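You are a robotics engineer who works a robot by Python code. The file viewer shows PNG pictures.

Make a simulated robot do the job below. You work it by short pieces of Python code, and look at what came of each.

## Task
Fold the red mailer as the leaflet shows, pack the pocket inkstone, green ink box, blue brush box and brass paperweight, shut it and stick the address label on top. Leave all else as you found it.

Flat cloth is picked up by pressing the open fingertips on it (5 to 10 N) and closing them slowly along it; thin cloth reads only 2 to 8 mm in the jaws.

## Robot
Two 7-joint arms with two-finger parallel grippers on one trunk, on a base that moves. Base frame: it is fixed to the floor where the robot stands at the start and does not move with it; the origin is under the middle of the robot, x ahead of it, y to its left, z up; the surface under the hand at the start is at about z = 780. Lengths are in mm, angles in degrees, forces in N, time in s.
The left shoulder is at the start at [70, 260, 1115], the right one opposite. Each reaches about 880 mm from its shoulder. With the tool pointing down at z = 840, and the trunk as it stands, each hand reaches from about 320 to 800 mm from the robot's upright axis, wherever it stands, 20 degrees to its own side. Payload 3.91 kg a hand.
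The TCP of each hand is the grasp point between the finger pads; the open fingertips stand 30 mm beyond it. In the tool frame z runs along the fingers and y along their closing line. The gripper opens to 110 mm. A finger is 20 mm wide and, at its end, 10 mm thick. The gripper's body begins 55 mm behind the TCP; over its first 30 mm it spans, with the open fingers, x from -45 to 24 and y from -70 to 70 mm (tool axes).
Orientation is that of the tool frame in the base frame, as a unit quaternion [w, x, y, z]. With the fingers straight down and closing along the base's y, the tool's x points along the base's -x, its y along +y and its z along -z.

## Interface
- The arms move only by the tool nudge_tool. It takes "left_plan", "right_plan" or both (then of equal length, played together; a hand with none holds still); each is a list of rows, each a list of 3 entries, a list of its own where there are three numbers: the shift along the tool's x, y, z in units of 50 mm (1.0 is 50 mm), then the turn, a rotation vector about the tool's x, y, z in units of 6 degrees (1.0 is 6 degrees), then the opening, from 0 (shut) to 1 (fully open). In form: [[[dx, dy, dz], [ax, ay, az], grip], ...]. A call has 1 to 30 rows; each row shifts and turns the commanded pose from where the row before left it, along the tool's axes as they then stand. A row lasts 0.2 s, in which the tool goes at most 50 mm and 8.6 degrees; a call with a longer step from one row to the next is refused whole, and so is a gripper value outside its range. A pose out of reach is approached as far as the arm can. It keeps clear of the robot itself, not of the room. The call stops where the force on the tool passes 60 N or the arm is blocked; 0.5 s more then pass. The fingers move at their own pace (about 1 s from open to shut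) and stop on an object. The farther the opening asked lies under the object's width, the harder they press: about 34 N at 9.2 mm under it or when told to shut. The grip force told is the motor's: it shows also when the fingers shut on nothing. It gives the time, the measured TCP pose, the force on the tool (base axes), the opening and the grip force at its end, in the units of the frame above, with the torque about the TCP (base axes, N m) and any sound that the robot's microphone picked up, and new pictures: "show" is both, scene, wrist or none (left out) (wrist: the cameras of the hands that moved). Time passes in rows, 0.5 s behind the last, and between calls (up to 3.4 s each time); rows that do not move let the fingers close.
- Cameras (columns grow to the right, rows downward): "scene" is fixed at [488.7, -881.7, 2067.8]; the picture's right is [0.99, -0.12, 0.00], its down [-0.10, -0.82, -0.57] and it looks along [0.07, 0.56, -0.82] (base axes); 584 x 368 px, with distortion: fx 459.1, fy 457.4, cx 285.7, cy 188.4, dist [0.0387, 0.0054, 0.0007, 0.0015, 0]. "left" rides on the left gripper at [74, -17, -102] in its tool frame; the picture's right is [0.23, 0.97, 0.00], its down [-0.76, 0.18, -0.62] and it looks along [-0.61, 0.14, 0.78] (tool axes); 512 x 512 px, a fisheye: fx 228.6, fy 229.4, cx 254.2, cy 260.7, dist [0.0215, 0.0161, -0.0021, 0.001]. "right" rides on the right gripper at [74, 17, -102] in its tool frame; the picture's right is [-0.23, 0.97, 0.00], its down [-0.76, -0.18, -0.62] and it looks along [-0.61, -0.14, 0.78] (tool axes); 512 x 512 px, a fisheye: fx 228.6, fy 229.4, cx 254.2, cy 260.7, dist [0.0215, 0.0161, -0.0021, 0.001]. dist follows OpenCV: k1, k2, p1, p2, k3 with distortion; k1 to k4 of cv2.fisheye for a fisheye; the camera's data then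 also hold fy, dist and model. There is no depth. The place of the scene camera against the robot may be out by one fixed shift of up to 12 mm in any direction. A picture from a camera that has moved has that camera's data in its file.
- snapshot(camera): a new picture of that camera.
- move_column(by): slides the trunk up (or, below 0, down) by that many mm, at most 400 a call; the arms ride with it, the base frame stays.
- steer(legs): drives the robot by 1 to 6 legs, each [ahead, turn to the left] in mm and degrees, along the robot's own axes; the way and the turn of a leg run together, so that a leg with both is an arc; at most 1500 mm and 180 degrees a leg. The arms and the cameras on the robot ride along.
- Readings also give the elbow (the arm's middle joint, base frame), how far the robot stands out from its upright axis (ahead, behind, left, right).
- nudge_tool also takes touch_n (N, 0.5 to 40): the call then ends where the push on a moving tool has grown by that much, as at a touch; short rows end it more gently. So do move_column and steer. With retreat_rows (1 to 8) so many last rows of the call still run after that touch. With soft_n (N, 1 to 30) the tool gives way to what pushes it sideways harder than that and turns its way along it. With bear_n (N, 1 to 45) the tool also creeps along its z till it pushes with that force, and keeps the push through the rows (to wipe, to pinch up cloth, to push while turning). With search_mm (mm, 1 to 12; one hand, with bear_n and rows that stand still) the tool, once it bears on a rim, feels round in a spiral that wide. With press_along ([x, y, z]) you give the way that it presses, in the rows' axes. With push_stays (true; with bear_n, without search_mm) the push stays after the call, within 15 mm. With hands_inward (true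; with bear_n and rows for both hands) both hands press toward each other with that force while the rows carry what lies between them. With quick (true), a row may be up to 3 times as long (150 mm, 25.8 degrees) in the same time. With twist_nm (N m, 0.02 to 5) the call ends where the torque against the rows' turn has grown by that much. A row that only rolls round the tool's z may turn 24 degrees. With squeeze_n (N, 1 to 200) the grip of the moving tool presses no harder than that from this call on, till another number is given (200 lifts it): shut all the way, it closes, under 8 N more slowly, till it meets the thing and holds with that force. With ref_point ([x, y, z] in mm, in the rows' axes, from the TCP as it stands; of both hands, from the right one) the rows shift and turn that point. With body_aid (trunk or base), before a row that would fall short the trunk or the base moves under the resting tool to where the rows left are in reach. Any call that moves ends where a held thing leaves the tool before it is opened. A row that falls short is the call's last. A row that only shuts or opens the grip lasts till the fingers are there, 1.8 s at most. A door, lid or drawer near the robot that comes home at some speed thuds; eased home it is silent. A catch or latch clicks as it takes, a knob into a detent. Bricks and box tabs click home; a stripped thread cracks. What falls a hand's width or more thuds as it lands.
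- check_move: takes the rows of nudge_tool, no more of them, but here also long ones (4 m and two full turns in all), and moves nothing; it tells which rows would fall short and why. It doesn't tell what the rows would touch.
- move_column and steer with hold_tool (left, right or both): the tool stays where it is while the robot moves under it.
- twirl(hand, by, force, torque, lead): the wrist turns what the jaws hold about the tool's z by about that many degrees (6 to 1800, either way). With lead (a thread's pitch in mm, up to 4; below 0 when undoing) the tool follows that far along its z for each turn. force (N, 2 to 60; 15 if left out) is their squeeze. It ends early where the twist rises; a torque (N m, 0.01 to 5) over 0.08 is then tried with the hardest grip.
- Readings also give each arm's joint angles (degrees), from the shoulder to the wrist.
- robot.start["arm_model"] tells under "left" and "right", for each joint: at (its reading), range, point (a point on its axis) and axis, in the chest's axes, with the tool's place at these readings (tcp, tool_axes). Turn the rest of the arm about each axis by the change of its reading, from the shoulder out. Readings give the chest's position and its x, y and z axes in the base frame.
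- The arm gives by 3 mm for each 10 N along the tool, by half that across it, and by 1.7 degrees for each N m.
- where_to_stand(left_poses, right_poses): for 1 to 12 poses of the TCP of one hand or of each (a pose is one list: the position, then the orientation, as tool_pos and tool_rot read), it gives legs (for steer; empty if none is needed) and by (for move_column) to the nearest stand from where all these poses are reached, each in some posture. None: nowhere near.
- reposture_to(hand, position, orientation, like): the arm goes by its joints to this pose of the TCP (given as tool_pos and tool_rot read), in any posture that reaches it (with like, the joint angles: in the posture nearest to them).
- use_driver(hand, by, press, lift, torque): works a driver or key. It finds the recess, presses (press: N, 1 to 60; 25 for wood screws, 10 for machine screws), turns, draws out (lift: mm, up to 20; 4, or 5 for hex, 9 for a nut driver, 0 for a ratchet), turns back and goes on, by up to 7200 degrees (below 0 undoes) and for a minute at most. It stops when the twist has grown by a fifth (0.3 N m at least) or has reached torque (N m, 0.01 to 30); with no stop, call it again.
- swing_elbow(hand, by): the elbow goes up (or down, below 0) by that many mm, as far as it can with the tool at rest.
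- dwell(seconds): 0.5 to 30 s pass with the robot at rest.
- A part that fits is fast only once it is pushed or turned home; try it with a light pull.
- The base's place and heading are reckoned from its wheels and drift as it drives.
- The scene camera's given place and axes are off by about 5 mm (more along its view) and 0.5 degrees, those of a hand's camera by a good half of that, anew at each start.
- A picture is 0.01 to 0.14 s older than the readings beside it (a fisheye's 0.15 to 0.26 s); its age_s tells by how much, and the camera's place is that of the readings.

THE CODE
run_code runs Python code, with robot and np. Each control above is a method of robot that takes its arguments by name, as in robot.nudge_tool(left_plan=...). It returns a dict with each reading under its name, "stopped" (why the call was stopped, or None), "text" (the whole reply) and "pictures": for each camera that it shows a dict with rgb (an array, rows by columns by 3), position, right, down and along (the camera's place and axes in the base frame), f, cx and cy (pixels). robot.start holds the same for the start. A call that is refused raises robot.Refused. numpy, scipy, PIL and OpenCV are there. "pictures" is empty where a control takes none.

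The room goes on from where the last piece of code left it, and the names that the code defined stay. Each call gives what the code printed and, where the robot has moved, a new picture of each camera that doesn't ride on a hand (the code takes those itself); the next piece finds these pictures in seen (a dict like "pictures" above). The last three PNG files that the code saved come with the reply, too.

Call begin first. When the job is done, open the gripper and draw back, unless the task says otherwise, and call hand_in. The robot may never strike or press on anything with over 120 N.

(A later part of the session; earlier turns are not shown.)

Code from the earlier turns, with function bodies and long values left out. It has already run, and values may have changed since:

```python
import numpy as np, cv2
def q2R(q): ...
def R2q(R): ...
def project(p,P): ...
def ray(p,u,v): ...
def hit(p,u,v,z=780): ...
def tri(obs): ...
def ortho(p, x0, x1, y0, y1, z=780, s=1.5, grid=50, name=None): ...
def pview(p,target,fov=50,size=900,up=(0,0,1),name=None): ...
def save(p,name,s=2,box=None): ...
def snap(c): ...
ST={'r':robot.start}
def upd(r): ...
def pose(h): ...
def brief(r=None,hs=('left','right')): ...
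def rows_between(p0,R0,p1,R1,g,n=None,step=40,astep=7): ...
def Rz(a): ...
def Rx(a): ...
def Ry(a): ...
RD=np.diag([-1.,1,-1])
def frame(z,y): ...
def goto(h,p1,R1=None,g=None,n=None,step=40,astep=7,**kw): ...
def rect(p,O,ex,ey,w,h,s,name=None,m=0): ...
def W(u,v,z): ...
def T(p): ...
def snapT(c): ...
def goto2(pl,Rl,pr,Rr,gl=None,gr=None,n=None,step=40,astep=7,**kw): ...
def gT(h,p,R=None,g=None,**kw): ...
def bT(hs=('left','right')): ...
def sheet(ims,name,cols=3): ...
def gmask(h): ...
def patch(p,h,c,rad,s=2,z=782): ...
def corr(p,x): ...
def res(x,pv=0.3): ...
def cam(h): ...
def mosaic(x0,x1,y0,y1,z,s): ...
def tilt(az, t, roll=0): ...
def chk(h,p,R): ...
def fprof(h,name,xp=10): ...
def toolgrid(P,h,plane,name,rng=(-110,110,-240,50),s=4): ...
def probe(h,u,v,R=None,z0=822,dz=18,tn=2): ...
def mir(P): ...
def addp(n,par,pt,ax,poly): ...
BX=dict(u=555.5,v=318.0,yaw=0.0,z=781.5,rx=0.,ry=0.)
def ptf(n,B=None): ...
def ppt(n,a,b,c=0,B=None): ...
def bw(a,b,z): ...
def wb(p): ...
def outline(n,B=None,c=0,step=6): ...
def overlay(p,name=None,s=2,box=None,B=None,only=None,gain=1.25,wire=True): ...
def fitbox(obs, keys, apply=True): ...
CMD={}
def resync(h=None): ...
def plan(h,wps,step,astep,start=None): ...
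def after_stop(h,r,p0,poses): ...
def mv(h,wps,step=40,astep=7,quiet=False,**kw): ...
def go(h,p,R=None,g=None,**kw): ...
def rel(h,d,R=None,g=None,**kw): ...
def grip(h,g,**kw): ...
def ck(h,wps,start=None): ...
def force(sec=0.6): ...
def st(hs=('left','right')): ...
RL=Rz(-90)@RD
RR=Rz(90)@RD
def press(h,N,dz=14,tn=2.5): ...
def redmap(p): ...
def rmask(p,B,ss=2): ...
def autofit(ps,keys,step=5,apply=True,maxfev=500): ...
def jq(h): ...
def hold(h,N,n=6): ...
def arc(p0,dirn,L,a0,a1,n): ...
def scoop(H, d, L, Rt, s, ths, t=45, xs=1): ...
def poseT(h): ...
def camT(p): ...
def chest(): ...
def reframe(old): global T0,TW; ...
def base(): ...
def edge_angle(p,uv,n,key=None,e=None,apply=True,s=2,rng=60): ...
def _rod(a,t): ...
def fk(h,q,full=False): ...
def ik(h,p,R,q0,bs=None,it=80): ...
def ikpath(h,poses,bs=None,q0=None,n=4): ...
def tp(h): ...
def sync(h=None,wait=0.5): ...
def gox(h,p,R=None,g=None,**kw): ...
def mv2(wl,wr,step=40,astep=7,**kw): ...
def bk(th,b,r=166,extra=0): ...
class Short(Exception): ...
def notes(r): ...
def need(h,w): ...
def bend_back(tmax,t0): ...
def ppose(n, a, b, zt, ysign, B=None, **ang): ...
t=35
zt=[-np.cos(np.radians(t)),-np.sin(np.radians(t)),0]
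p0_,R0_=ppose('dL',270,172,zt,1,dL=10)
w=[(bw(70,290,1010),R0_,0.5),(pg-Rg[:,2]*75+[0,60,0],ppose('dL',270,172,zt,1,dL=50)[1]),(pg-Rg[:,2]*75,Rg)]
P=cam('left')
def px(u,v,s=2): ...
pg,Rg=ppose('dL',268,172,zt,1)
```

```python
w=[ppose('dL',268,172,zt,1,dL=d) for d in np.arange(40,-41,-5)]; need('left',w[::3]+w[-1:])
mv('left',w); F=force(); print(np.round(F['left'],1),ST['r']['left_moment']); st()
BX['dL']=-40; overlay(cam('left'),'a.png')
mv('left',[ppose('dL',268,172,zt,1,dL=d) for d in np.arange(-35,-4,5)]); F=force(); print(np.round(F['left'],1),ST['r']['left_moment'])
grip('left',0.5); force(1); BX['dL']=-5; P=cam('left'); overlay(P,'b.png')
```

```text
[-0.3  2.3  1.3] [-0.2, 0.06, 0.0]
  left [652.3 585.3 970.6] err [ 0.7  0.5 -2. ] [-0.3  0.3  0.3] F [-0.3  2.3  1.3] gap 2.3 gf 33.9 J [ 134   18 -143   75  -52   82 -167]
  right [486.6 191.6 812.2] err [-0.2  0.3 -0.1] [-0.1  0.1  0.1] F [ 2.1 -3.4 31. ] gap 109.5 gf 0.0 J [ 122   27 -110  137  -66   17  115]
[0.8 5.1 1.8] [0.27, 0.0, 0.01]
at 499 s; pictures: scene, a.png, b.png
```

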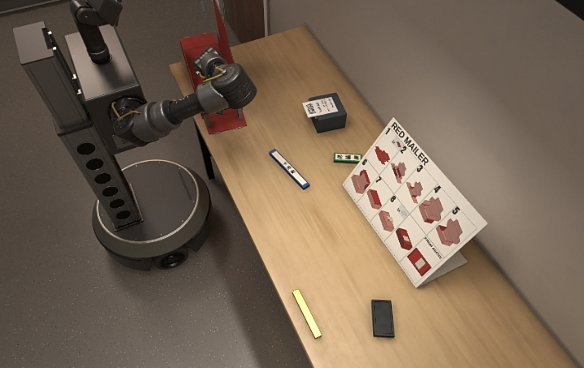

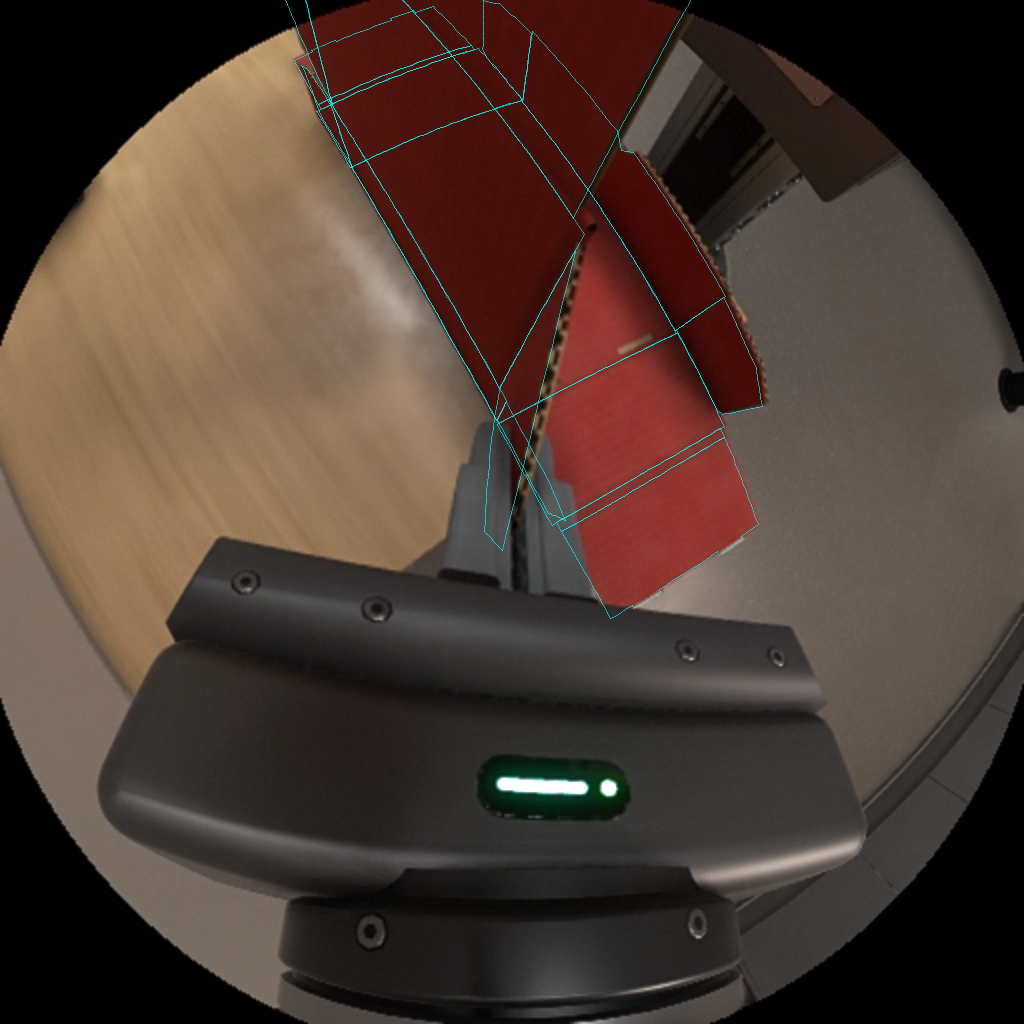

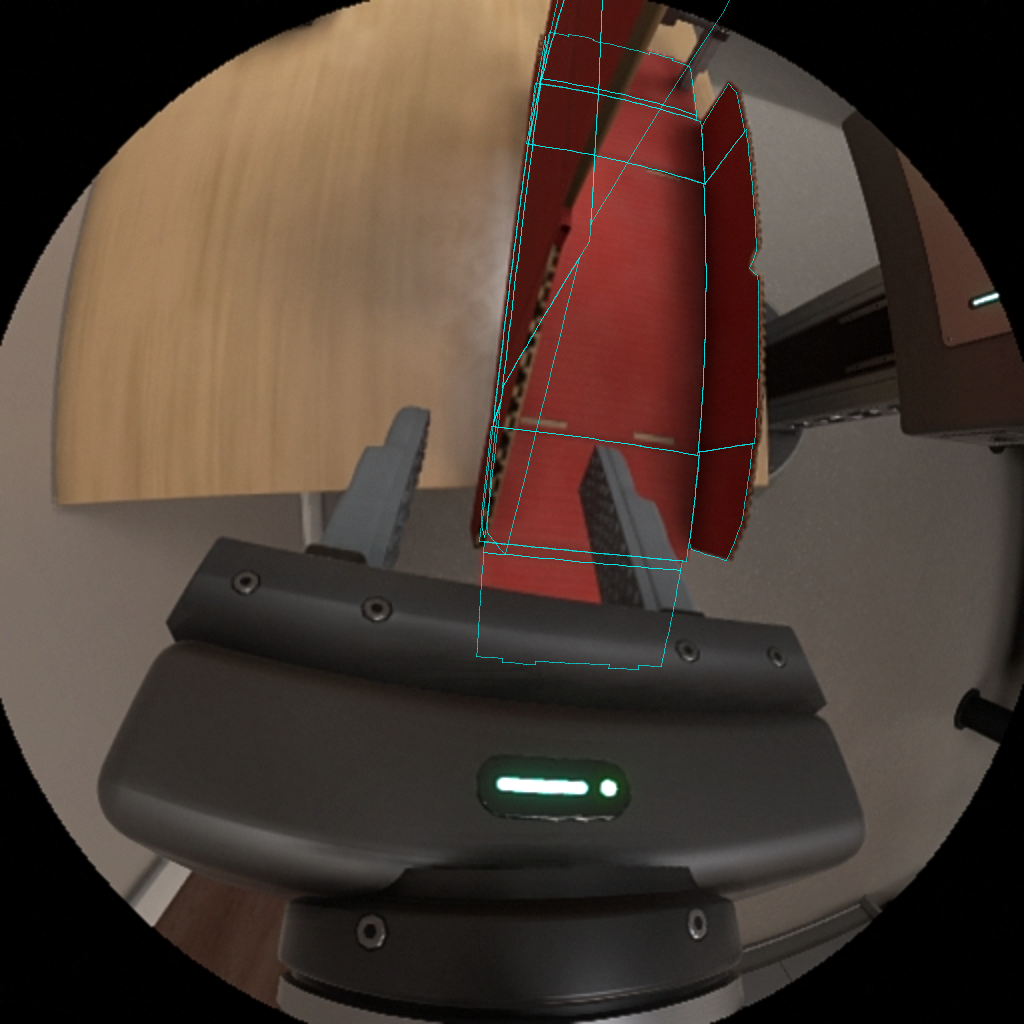

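```python
fitbox([(P,px(566,230),'lid',307.5,114.5),(P,px(478,547),'dL',284,186)],['lid','dL'])
Y=BX['yaw']
pg,Rg=CMD['left']; go('left',pg-Rg[:,2]*80,step=20)
rel('right',[0,0,130],step=20); sync('right')
w=[(bw(-12,-200,930),Rz(Y)@RR,0.7),(bw(-12,-35,930),),(bw(-12,-35,820),)]; need('right',w); mv('right',w,step=25); press('right',4); hold('right',28)
zt=[-np.cos(np.radians(80)),-np.sin(np.radians(80)),0]
pg,Rg=ppose('dL',255,175,zt,1)
w=[(pg-Rg[:,2]*70,Rg,0.45)]; need('left',w+[(pg,)]+[ppose('dL',255,175,zt,1,lid=d) for d in [-15,-30,-50]])
mv('left',w); sync('left'); P=cam('left'); autofit([P],['u','v','yaw','B','lid'],step=2,apply=False); overlay(P,'a.png'); st()
```

```text
{'lid': 1.2, 'dL': -8.1} res [-2.  11.9 -0.4  1.7]
sync right [  1.1  -0.6 -11.1]
  right [506.  409.6 812.2] err [-1.1  0.7  1.1] [ 0.3 -0.1  0.1] F [-0.5  1.1  3.3] gap 76.4 gf 0.0 J [ 121   -6 -106  109  -62   23  124]
fit {'u': 523.4, 'v': 444.2, 'yaw': -8.1, 'B': 90.8, 'lid': 0.5} cost 428 -> 318
  left [647.5 671.5 967.6] err [0.1 1.  0. ] [ 0.1 -0.   0.1] F [0.1 0.4 0.2] gap 49.3 gf 0.0 J [ 101   56  -95   79  -41   82 -126]
  right [505.9 409.5 812. ] err [0. 0. 0.] [0. 0. 0.] F [ 1.9 -0.6 27.3] gap 76.9 gf 0.0 J [ 121   -6 -106  109  -62   23  123]
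at 516 s; pictures: scene, a.png
```

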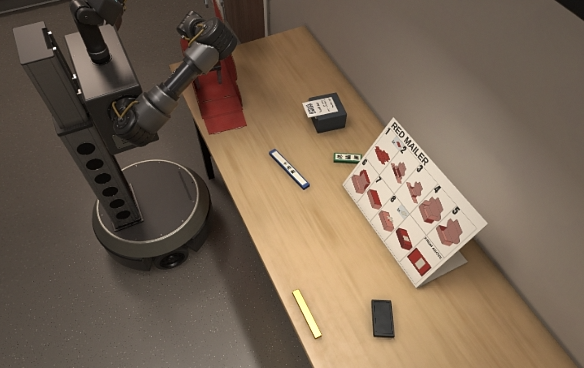

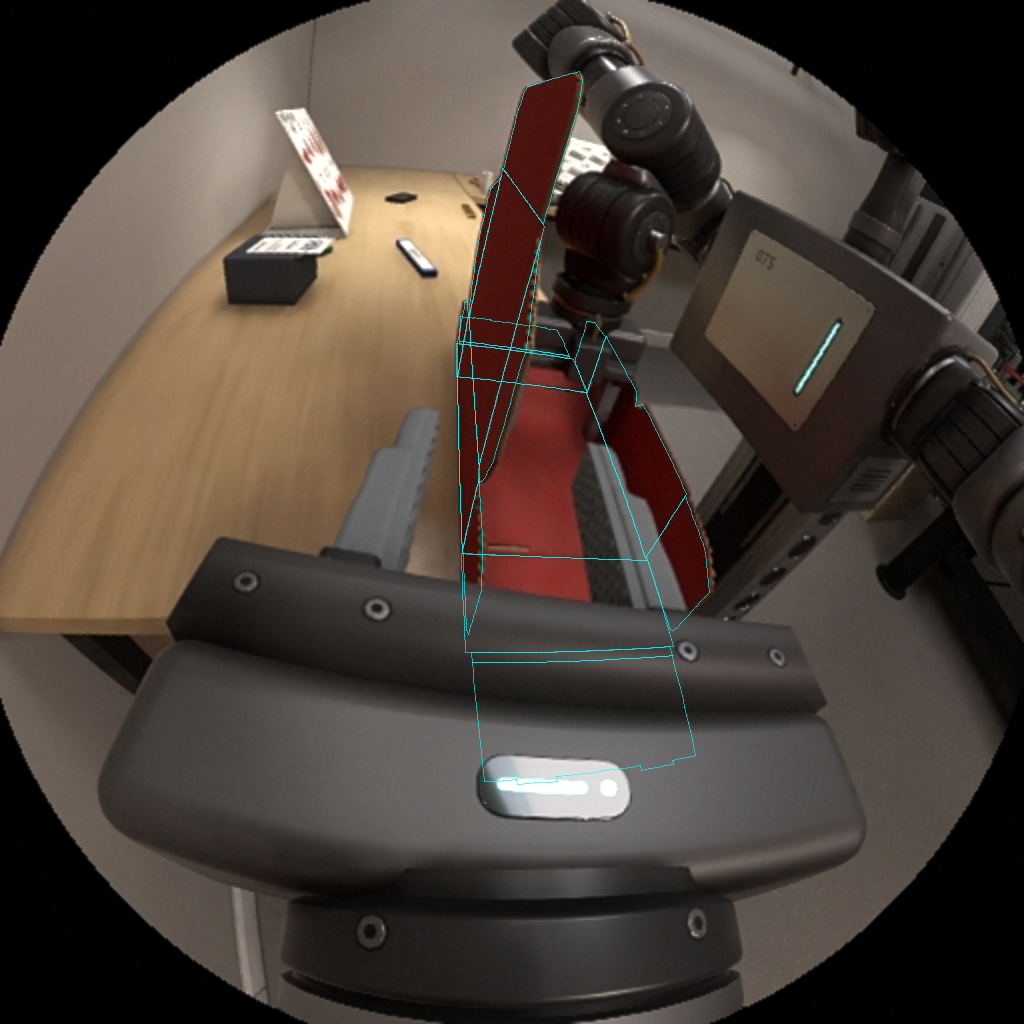

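```python
BX['lid']=0.8
pg,Rg=ppose('dL',255,175,zt,1)
go('left',pg,Rg,step=12); grip('left',0); force(); st(['left'])
mv('left',[ppose('dL',255,175,zt,1,lid=d) for d in np.arange(-3,-46,-3)]); F=force(); print(np.round(F['left'],1)); st()
BX['lid']=-45; overlay(cam('left'),'a.png')
mv('left',[ppose('dL',255,175,zt,1,lid=d) for d in np.arange(-42,-17,3)]); grip('left',0.6)
pg,Rg=CMD['left']; go('left',pg-Rg[:,2]*110,step=20); force()
BX['lid']=-15; P=cam('left'); autofit([P],['B','lid'],step=4); overlay(P,'b.png')
```

```text
left [629.6 604.1 959.1] err [-0.1  0.4  1.4] [ 0.1 -0.2  0.4] F [0.5 0.3 0.3] gap 2.1 gf 32.3 J [  91   56  -81   91  -37   68 -117]
[3.9 2.2 4.5]
  left [697.1 595.9 926. ] err [1.5 1.1 1.3] [-0.1 -0.6 -0. ] F [3.9 2.2 4.5] gap 2.3 gf 32.5 J [ 90  41 -88  63 -48  87 -92]
  right [505.9 409.5 812. ] err [0. 0. 0.] [0. 0. 0.] F [ 1.6 -0.9 27.5] gap 76.9 gf 0.3 J [ 121   -6 -106  109  -62   23  123]
fit {'B': 86.1, 'lid': -22.3} cost 1806 -> 560
at 530 s; pictures: scene, a.png, b.png
```

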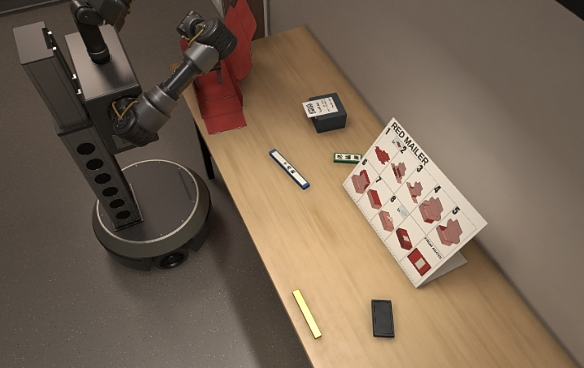

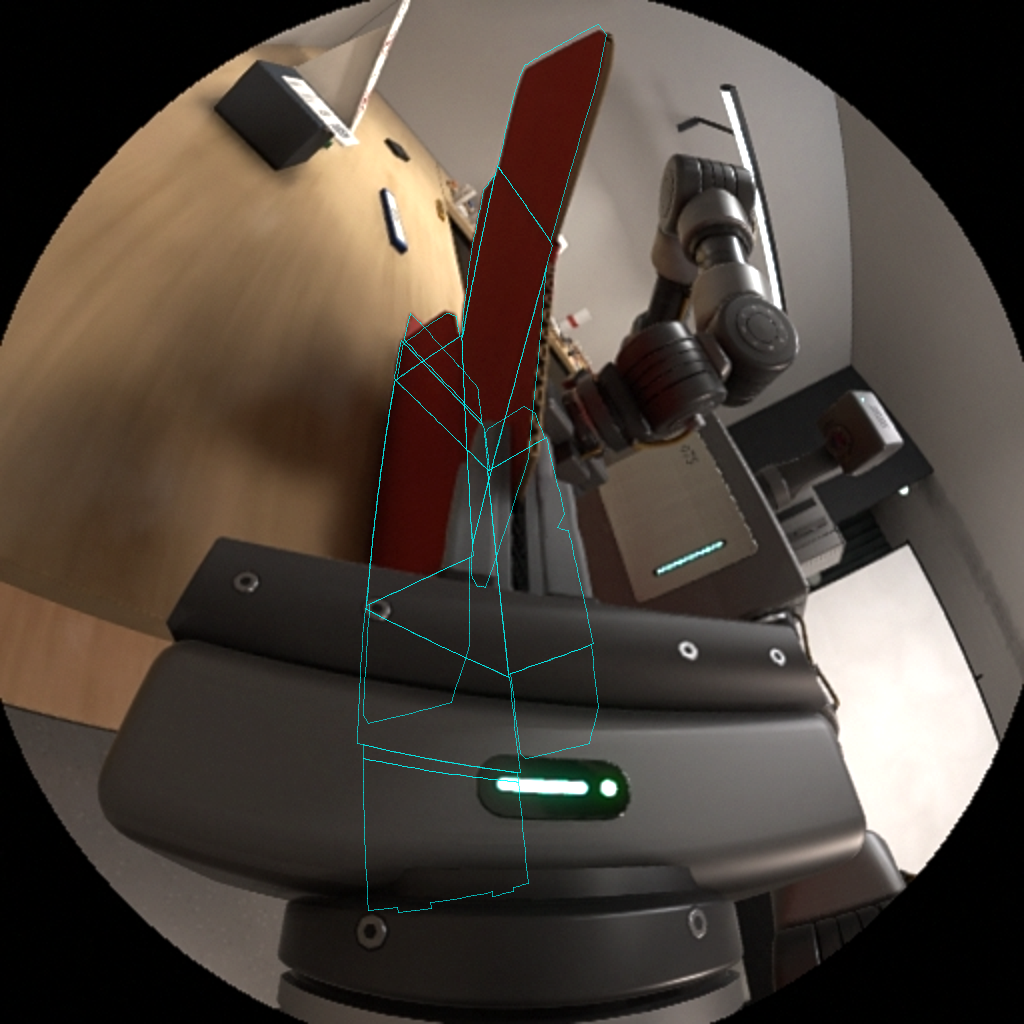

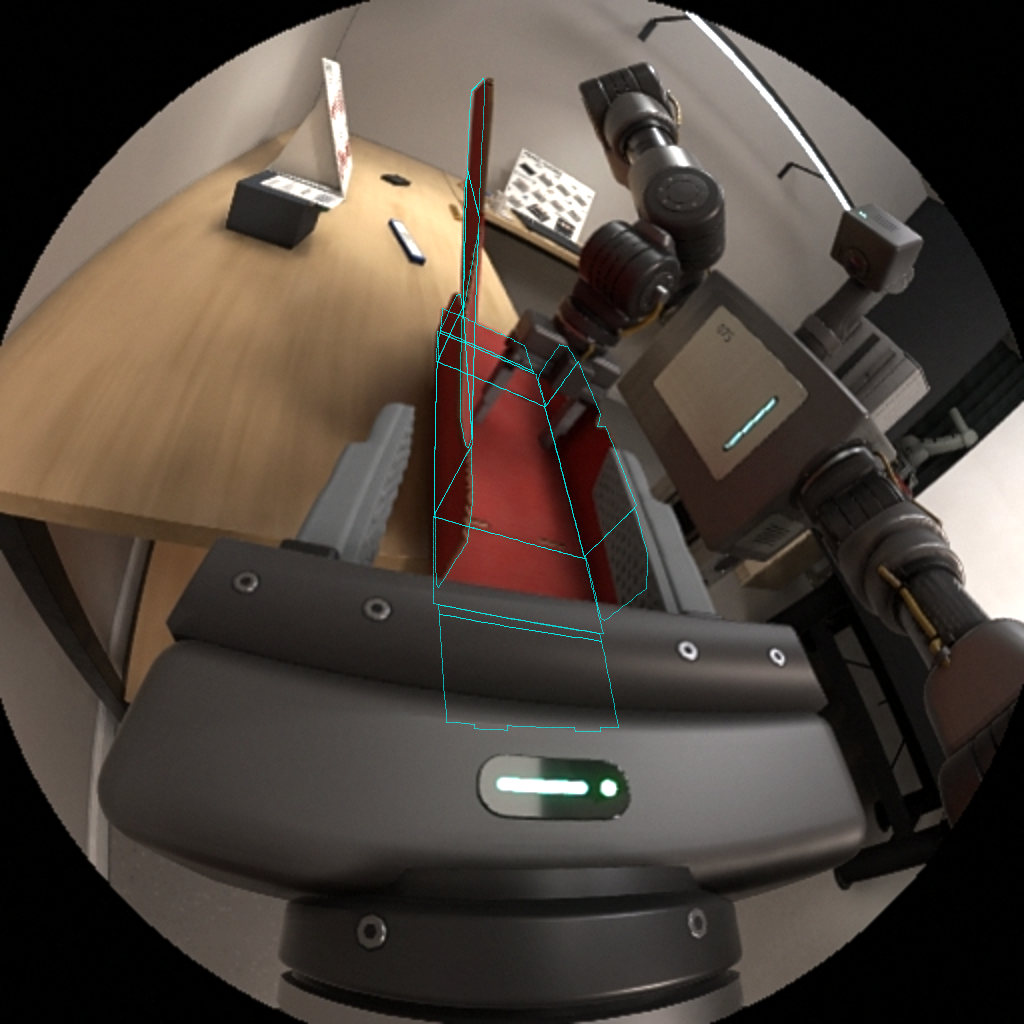

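```python
TIPV=np.array([[sx*10,sy*10,0.] for sx in(-1,1) for sy in(-1,1)])
def push_pose(n,a,b,R,extra=0,side=1,**ang):
    # TCP so that the shut tip touches panel n's outer face (side=1) or inner face (-1) at (a,b)
    B=dict(BX); B.update(ang); Rp,t=ptf(n,B); nn=Rp[:,2]*side; C=Rp@np.array([a,b,0.])+t-nn*(1.5+extra)
    return C-nn*(TIPV@R.T@nn).max()-R[:,2]*30
def ear(n,phi,R,extra=0,h=22,rho=57):
    s=1 if n[-1]=='L' else -1; f=1 if n[1]=='B' else -1
    return push_pose(n,f*(79+h),s*(122.5+rho),R,extra,**{n:phi,n[1]:90})
RE=tilt(-90+Y,60)
n='eBL'
w=[(ear(n,0,RE,18)+Rz(Y)@[0,70,40],RE,0),(ear(n,0,RE,18),)]; w2=[(ear(n,p,RE),) for p in np.arange(0,128,6)]
need('left',w+w2[::3]); need('left',w+[(ear('eFL',p,RE),) for p in [0,60,127]])
gox('left',w[0][0],RE,0); mv('left',w[1:],step=15)
mv('left',w2[:16],step=8); F=force(); print(np.round(F['left'],1)); BX[n]=90; overlay(cam('left'),'a.png')
mv('left',w2[16:],step=8); F=force(); print(np.round(F['left'],1)); BX[n]=126; overlay(cam('left'),'b.png')
mv('left',[(ear(n,p,RE),) for p in np.arange(120,59,-6)],step=8); rel('left',Rz(Y)@[-10,40,30]); force()
BX[n]=89; P=cam('left'); overlay(P,'c.png')
```

```text
[0.8 0.7 0.2]
[0.6 0.8 0.4]
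at 545 s; pictures: scene, a.png, b.png, c.png
```

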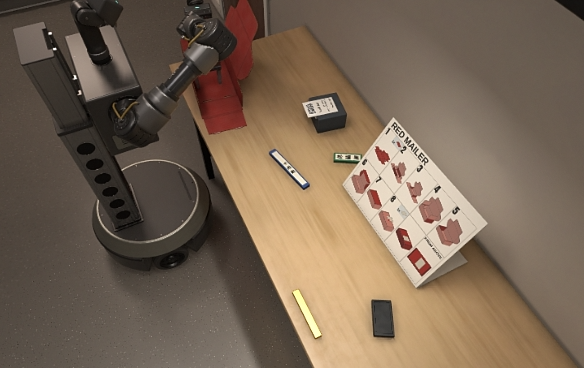

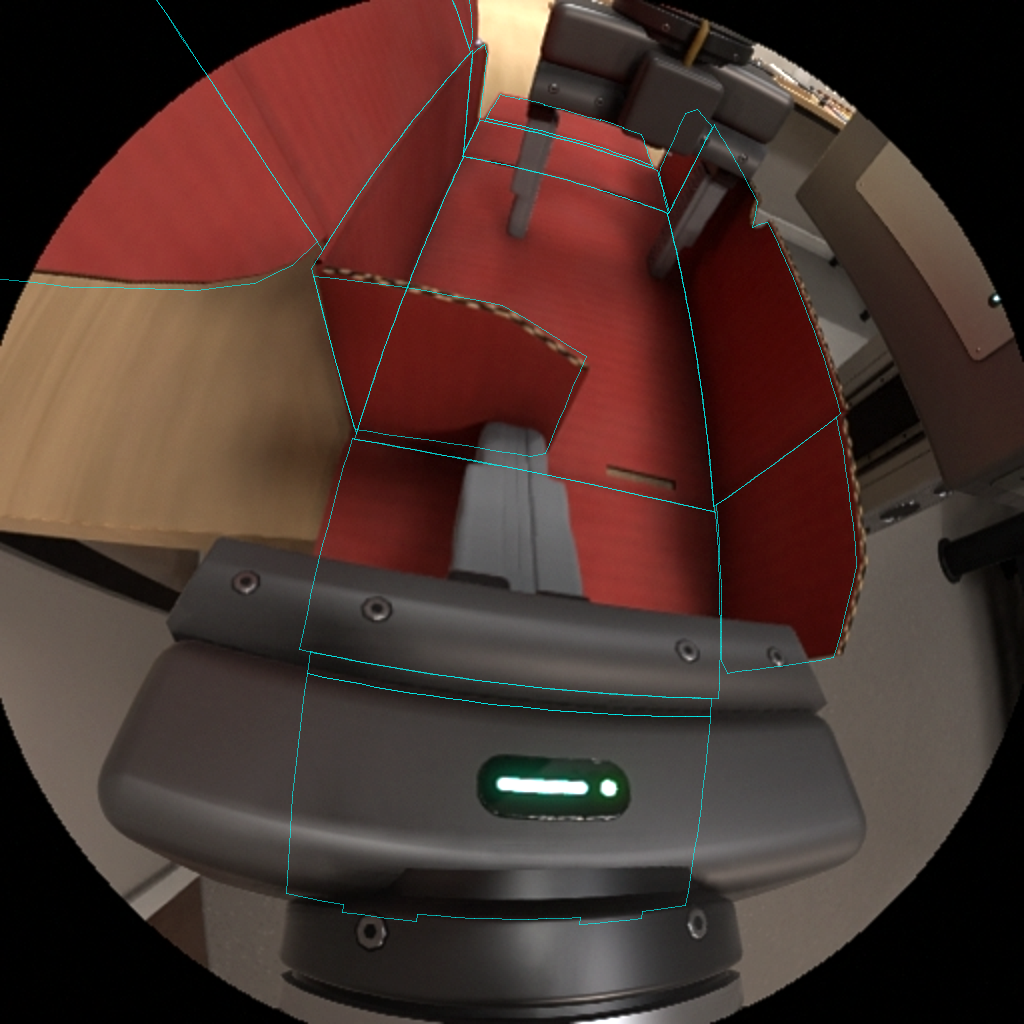

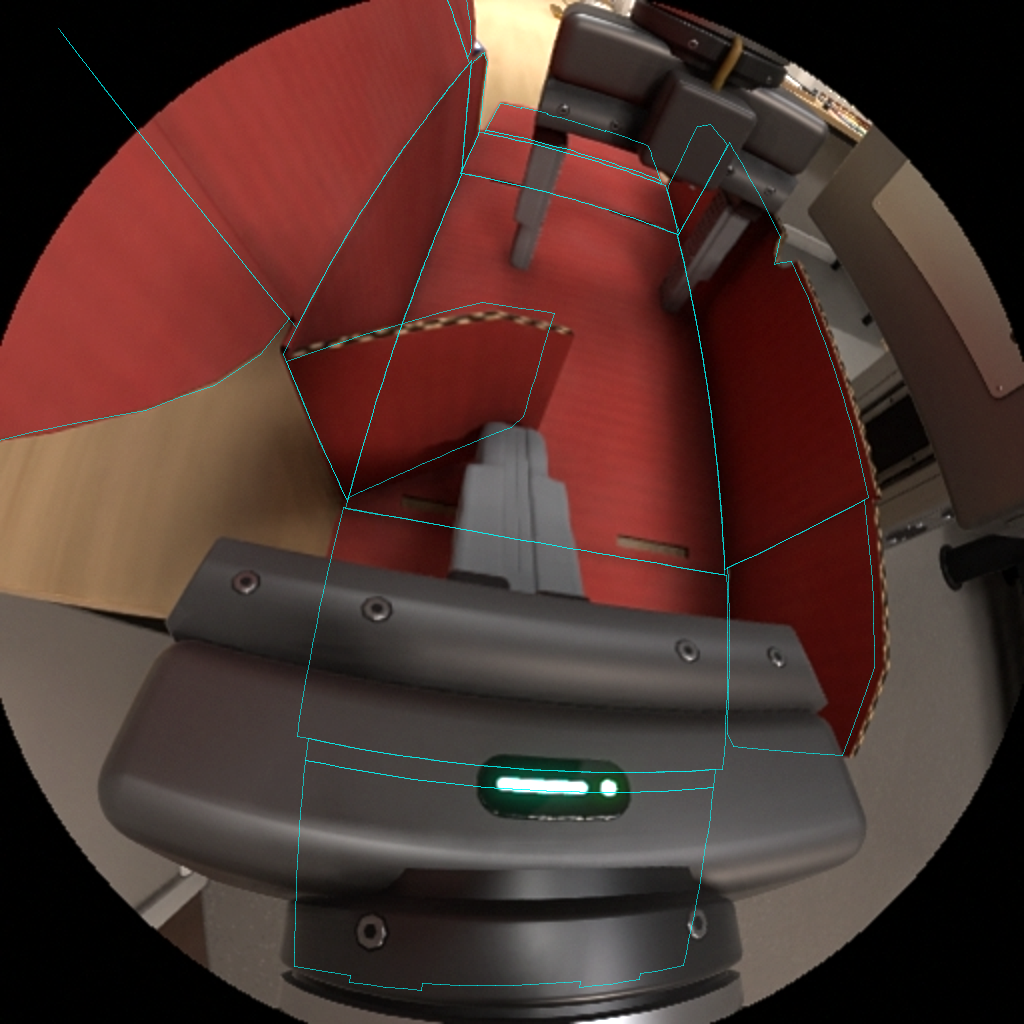

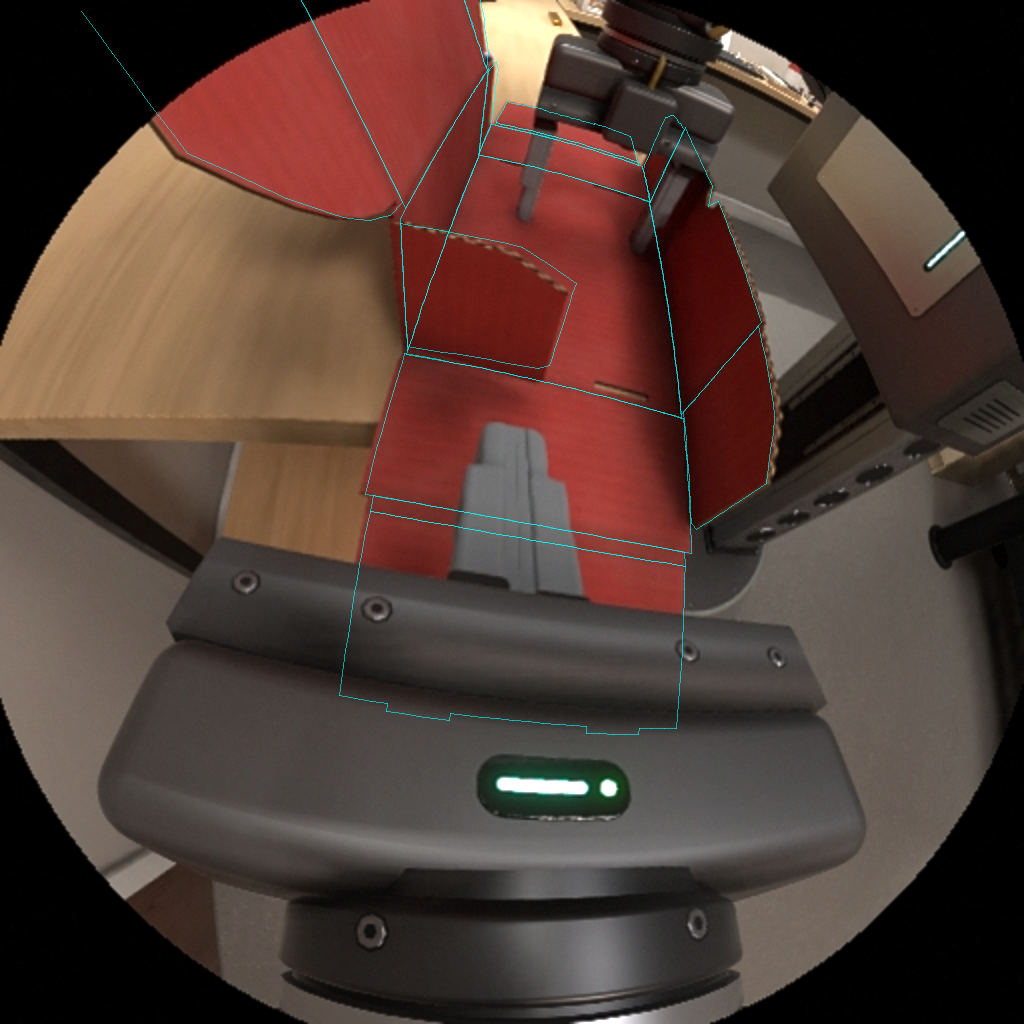

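```python
def fold_ear(h,n,R,p0,p1):
    s=1 if n[-1]=='L' else -1
    if p0==0:
        mv(h,[(ear(n,0,R,18)+Rz(Y)@[0,s*70,25],R,0),(ear(n,0,R,18),)],step=20)
    else: mv(h,[(ear(n,p0,R,10),R,0)],step=15)
    mv(h,[(ear(n,p,R),) for p in np.linspace(p0,p1,int((p1-p0)/6)+2)],step=8); F=force(); print(n,np.round(F[h],1))
    mv(h,[(ear(n,p,R),) for p in np.arange(p1-6,64,-6)],step=8); rel(h,Rz(Y)@[0,s*90,30]); force()
fold_ear('left','eBL',RE,80,130)
fold_ear('left','eFL',RE,0,130)
go('left',bw(0,200,900),tilt(-90+Y,35)); force(); BX.update(eBL=89,eFL=89); P=cam('left'); overlay(P,'a.png'); save(P,'b.png',s=4,box=(130,60,400,260))
```

```text
eBL [ 0.6  0.6 -0.2]
eFL [0.3 1.1 0.9]
at 568 s; pictures: scene, a.png, b.png
```

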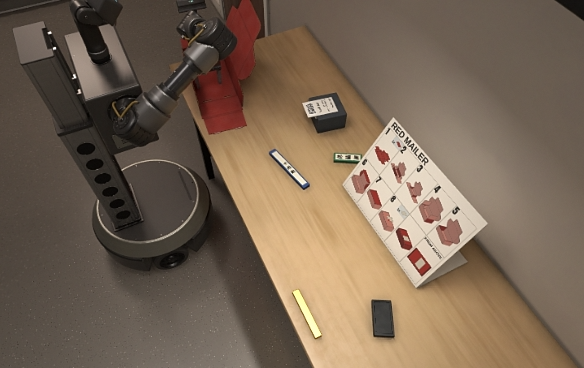

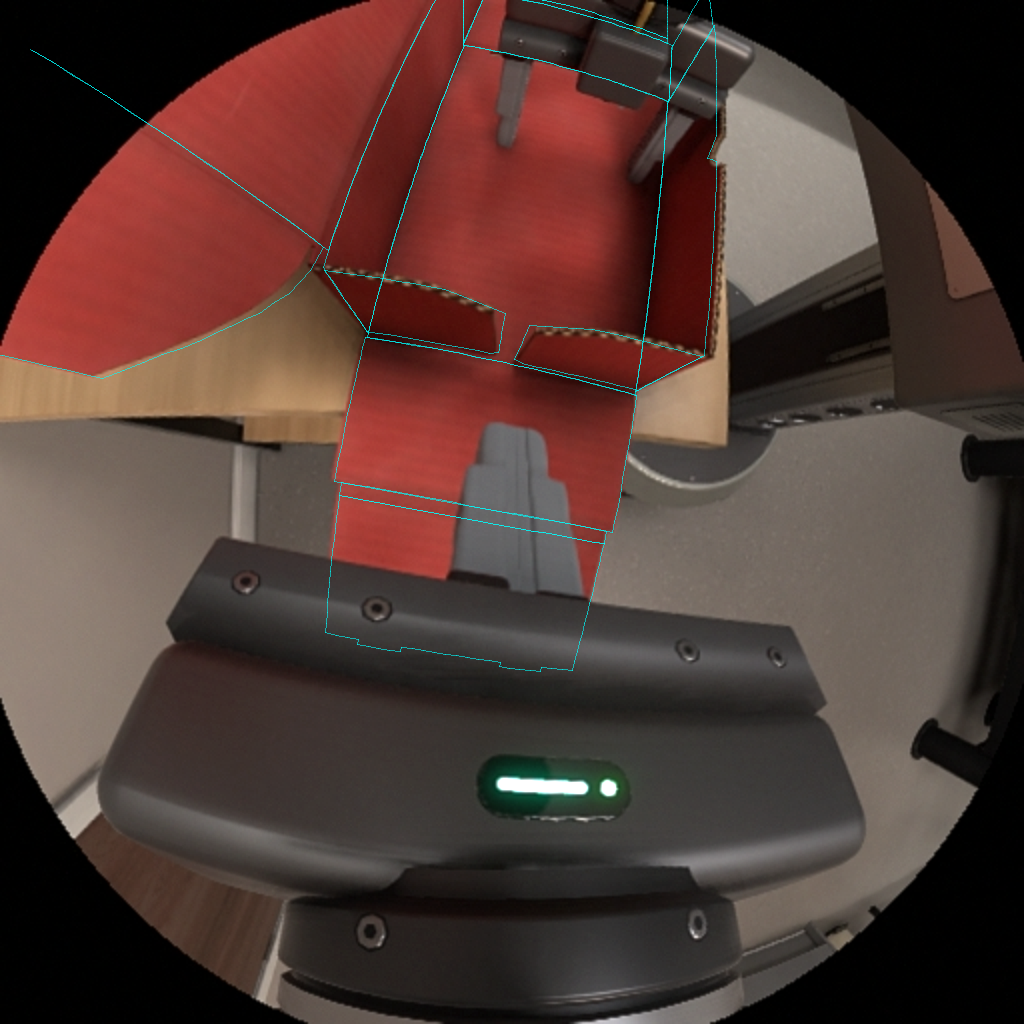

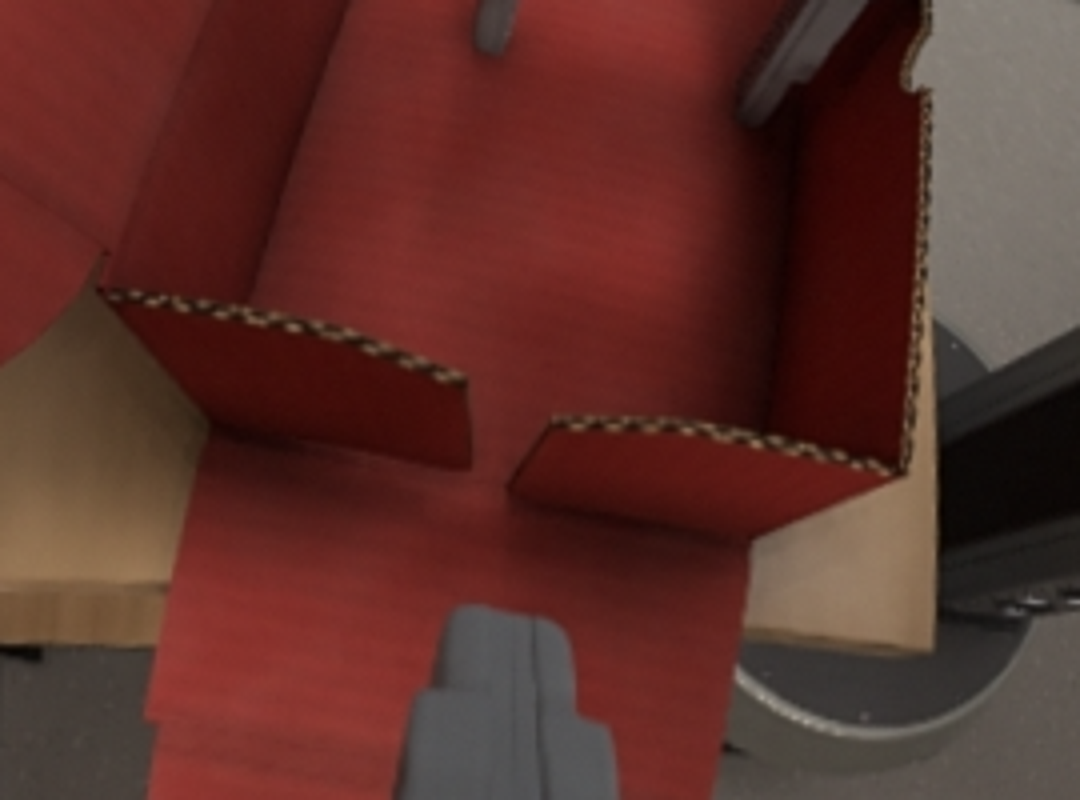

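```python
fitbox([(P,px(313,266),'B',160,122.5),(P,px(495,309),'eBL',142,197),(P,px(536,329),'eFL',-141.5,197),(P,px(712,358),'F',-159.5,122.5),(P,px(103,377),'dL',229,186)],['B','F','eBL','eFL','lid'])
RER=tilt(90+Y,60)
for bs in [np.array([0,375,1030,0.]),np.array([-20,400,1030,-8.])]:
    print(bs)
    ikpath('right',[(ear(n,p,RER),RER) for n in ['eBR','eFR'] for p in [0,130]],bs,q0=[100,50,-100,100,-20,40,-100])
    ikpath('right',[(bw(-5,-35,813),Rz(Y)@RR)],bs)
    ikpath('left',[(bw(-5,35,813),Rz(Y)@RL)],bs,q0=[104,8,-122,93,-60,12,82])
    ikpath('left',[(bw(0,300,770),tilt(-90+Y,60)),(bw(0,150,900),tilt(-90+Y,60))],bs)
```

```text
{'B': 82.7, 'F': 88.9, 'eBL': 88.5, 'eFL': 87.4, 'lid': -10.0} res [-0.4  0.6  0.4  0.1  0.4  0.1 -0.5  0.  -0.  -0.2]
[   0.  375. 1030.    0.]
   [586 226 818] err 0 margin 49 [  85   46  -98   95  -26   27 -112] elbow [ 353 -137 1004]
   [535 319 818] err 0 margin 37 [  81   40  -92  107  -27    9 -106] elbow [ 374 -107  981]
   [407 250 818] err 0 margin 11 [  75   59  -89  133  -27    1 -106] elbow [ 284 -194  974]
   [480 326 818] err 0 margin 26 [  77   43  -88  118  -30    0 -104] elbow [ 360 -120  963]
   [514 408 813] err 0 margin 14 [ 113   -9 -118   84  -60   26  102] elbow [ 415  199 1163]
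   [523 477 813] err 0 margin 24 [ 115   10 -122   99  -60   20   80] elbow [ 419  674 1174]
   [563 739 770] err 0 margin 22 [  94   51 -125   67  -30   71 -144] elbow [ 330  911 1029]
   [544 591 900] err 0 margin 45 [  99   52 -102   94  -37   50 -121] elbow [ 323  916 1064]
[ -20.  400. 1030.   -8.]
   [586 226 818] err 0 margin 46 [  88   33 -101   79  -27   37 -116] elbow [ 319  -91 1010]
   [535 319 818] err 0 margin 50 [  83   30  -94   94  -28   19 -110] elbow [329 -74 989]
   [407 250 818] err 0 margin 22 [  79   50  -91  122  -30   10 -109] elbow [ 236 -170  977]
   [480 326 818] err 0 margin 38 [  80   34  -90  106  -30   10 -107] elbow [311 -95 972]
   [514 408 813] err 0 margin 6 [ 112  -17 -119   70  -62   31   89] elbow [ 363  223 1146]
   [523 477 813] err 0 margin 23 [ 115   16 -123  101  -61   19   83] elbow [ 435  682 1173]
   [563 739 770] err 0 margin 26 [  94   61 -121   72  -34   66 -145] elbow [ 334  935 1027]
   [544 591 900] err 0 margin 46 [  98   61  -99   98  -38   46 -120] elbow [ 335  933 1055]
at 568 s; pictures: none, as the robot has not moved
```

```python
rel('right',[0,0,150],step=20); sync('right')
mv2([(bw(0,230,980),Rz(Y-90)@RD@Rz(180)@Ry(0))],[(bw(-5,-200,980),Rz(Y)@RR)]); force()
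P=cam('left');P2=cam('right'); autofit([P,P2],['u','v','yaw','B','lid'],step=2); old=(BX['u'],BX['v'],BX['yaw'])
r=upd(robot.steer(legs=[[-110,0]])); print(r['stopped'],base())
r=upd(robot.move_column(by=55)); print(r['stopped'],base()); resync(); sync()
mv2([(bw(0,200,1000),Rz(Y-180)@RD),(bw(0,170,980),Rz(Y)@RL)],[(bw(-5,-200,980),Rz(Y)@RR)]); force()
P=cam('left');P2=cam('right'); autofit([P,P2],['u','v','yaw'],step=3); reframe(old); sync(wait=0); print(base())
overlay(cam('left'),'a.png'); overlay(cam('right'),'b.png'); st()
```

```text
sync right [-0.5  0.8 -8.6]
fit {'u': 525.1, 'v': 441.6, 'yaw': -7.9, 'B': 82.3, 'lid': -18.9} cost 2677 -> 1034
None [ -2.6 374.5 978.6  -0.1]
None [  -1.4  374.8 1033.6   -0.1]
sync right [-2.1  1.6  1.9]
fit {'u': 525.7, 'v': 441.9, 'yaw': -8.2} cost 1086 -> 957
[  -1.5  372.6 1034.9    0.1]
  left [548.2 612.7 982.3] err [-0.4  1.2 -0.3] [-0.1 -0.   0.1] F [ 0.  -0.2 -0. ] gap 0.0 gf 0.0 J [ 133   23 -125   92  -73   39   55]
  right [497.9 241.6 980.3] err [ 1.1 -1.1 -0.4] [ 0.  -0.   0.1] F [-0.3 -0.   0.2] gap 76.7 gf 0.0 J [ 132   16 -114  101  -71   37   90]
at 584 s; pictures: scene, a.png, b.png
```

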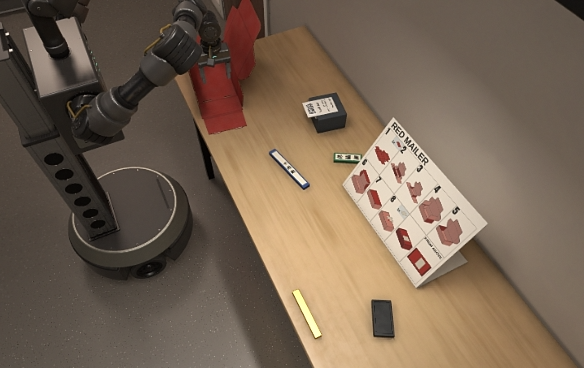

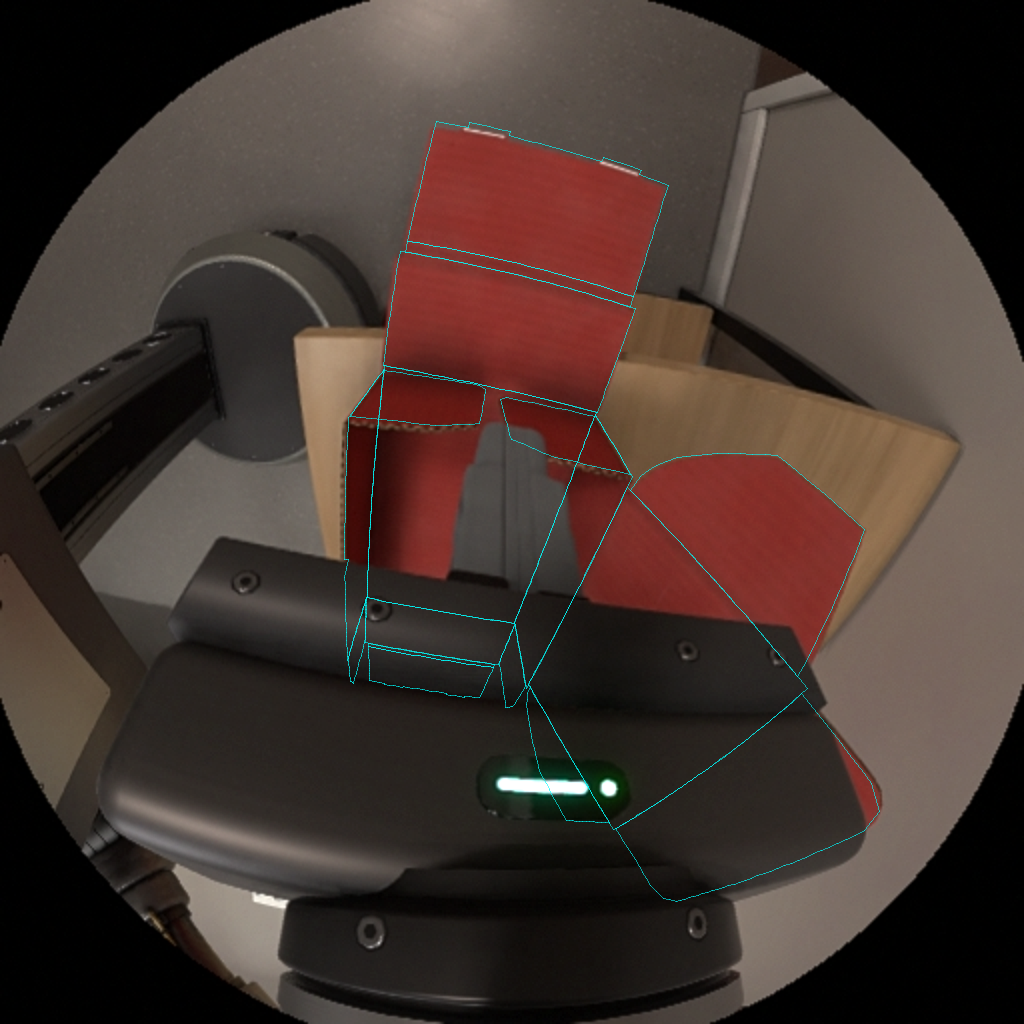

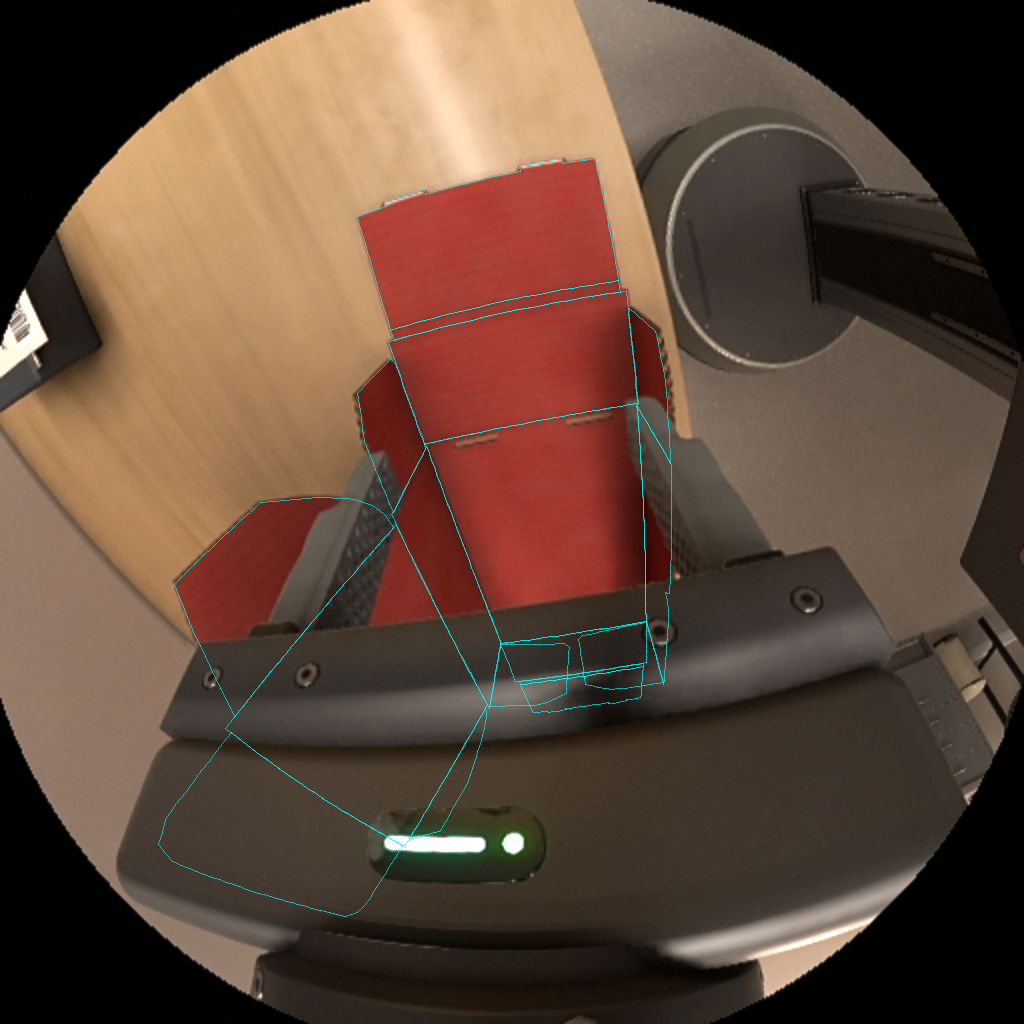

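```python
Y=BX['yaw']; RER=tilt(90+Y,60)
w=[(bw(20,-260,980),Rz(Y+180)@RD,0),(bw(60,-280,950),Rz(Y+265)@RD),(bw(100,-290,870),RER)]; need('right',w); mv('right',w); sync('right')
w=[(bw(0,30,940),Rz(Y)@RL,0.8),(bw(0,30,820),)]; need('left',w); mv('left',w,step=25); press('left',4); hold('left',18)
fold_ear('right','eBR',RER,0,130)
fold_ear('right','eFR',RER,0,131)
go('right',bw(0,-200,900),tilt(90+Y,35)); force(); BX.update(eBR=89,eFR=89); P=cam('right'); overlay(P,'a.png'); st()
```

```text
sync right [-2.5  0.7 -2.9]
  left [527.6 474.1 813.7] err [-1.6  2.9  0.9] [ 0.2  0.1 -0.2] F [0.9 1.  5.3] gap 88.2 gf 0.0 J [ 113   10 -120   97  -62   20   78]
eBR [ 0.1 -1.7  0.2]
eFR [-0.  -1.5  0.9]
  left [527.6 474.  813.6] err [-0.  -0.1  0. ] [-0.1  0.1  0. ] F [ 0.7  1.8 17.6] gap 88.2 gf 0.0 J [ 112    9 -120   96  -62   19   78]
  right [497.3 242.9 900.4] err [-0.2 -0.5  0.4] [ 0.2 -0.2 -0.2] F [0.2 0.3 0.1] gap 0.1 gf 19.3 J [ 110   42 -105  116  -46   15  -89]
at 629 s; pictures: scene, a.png
```

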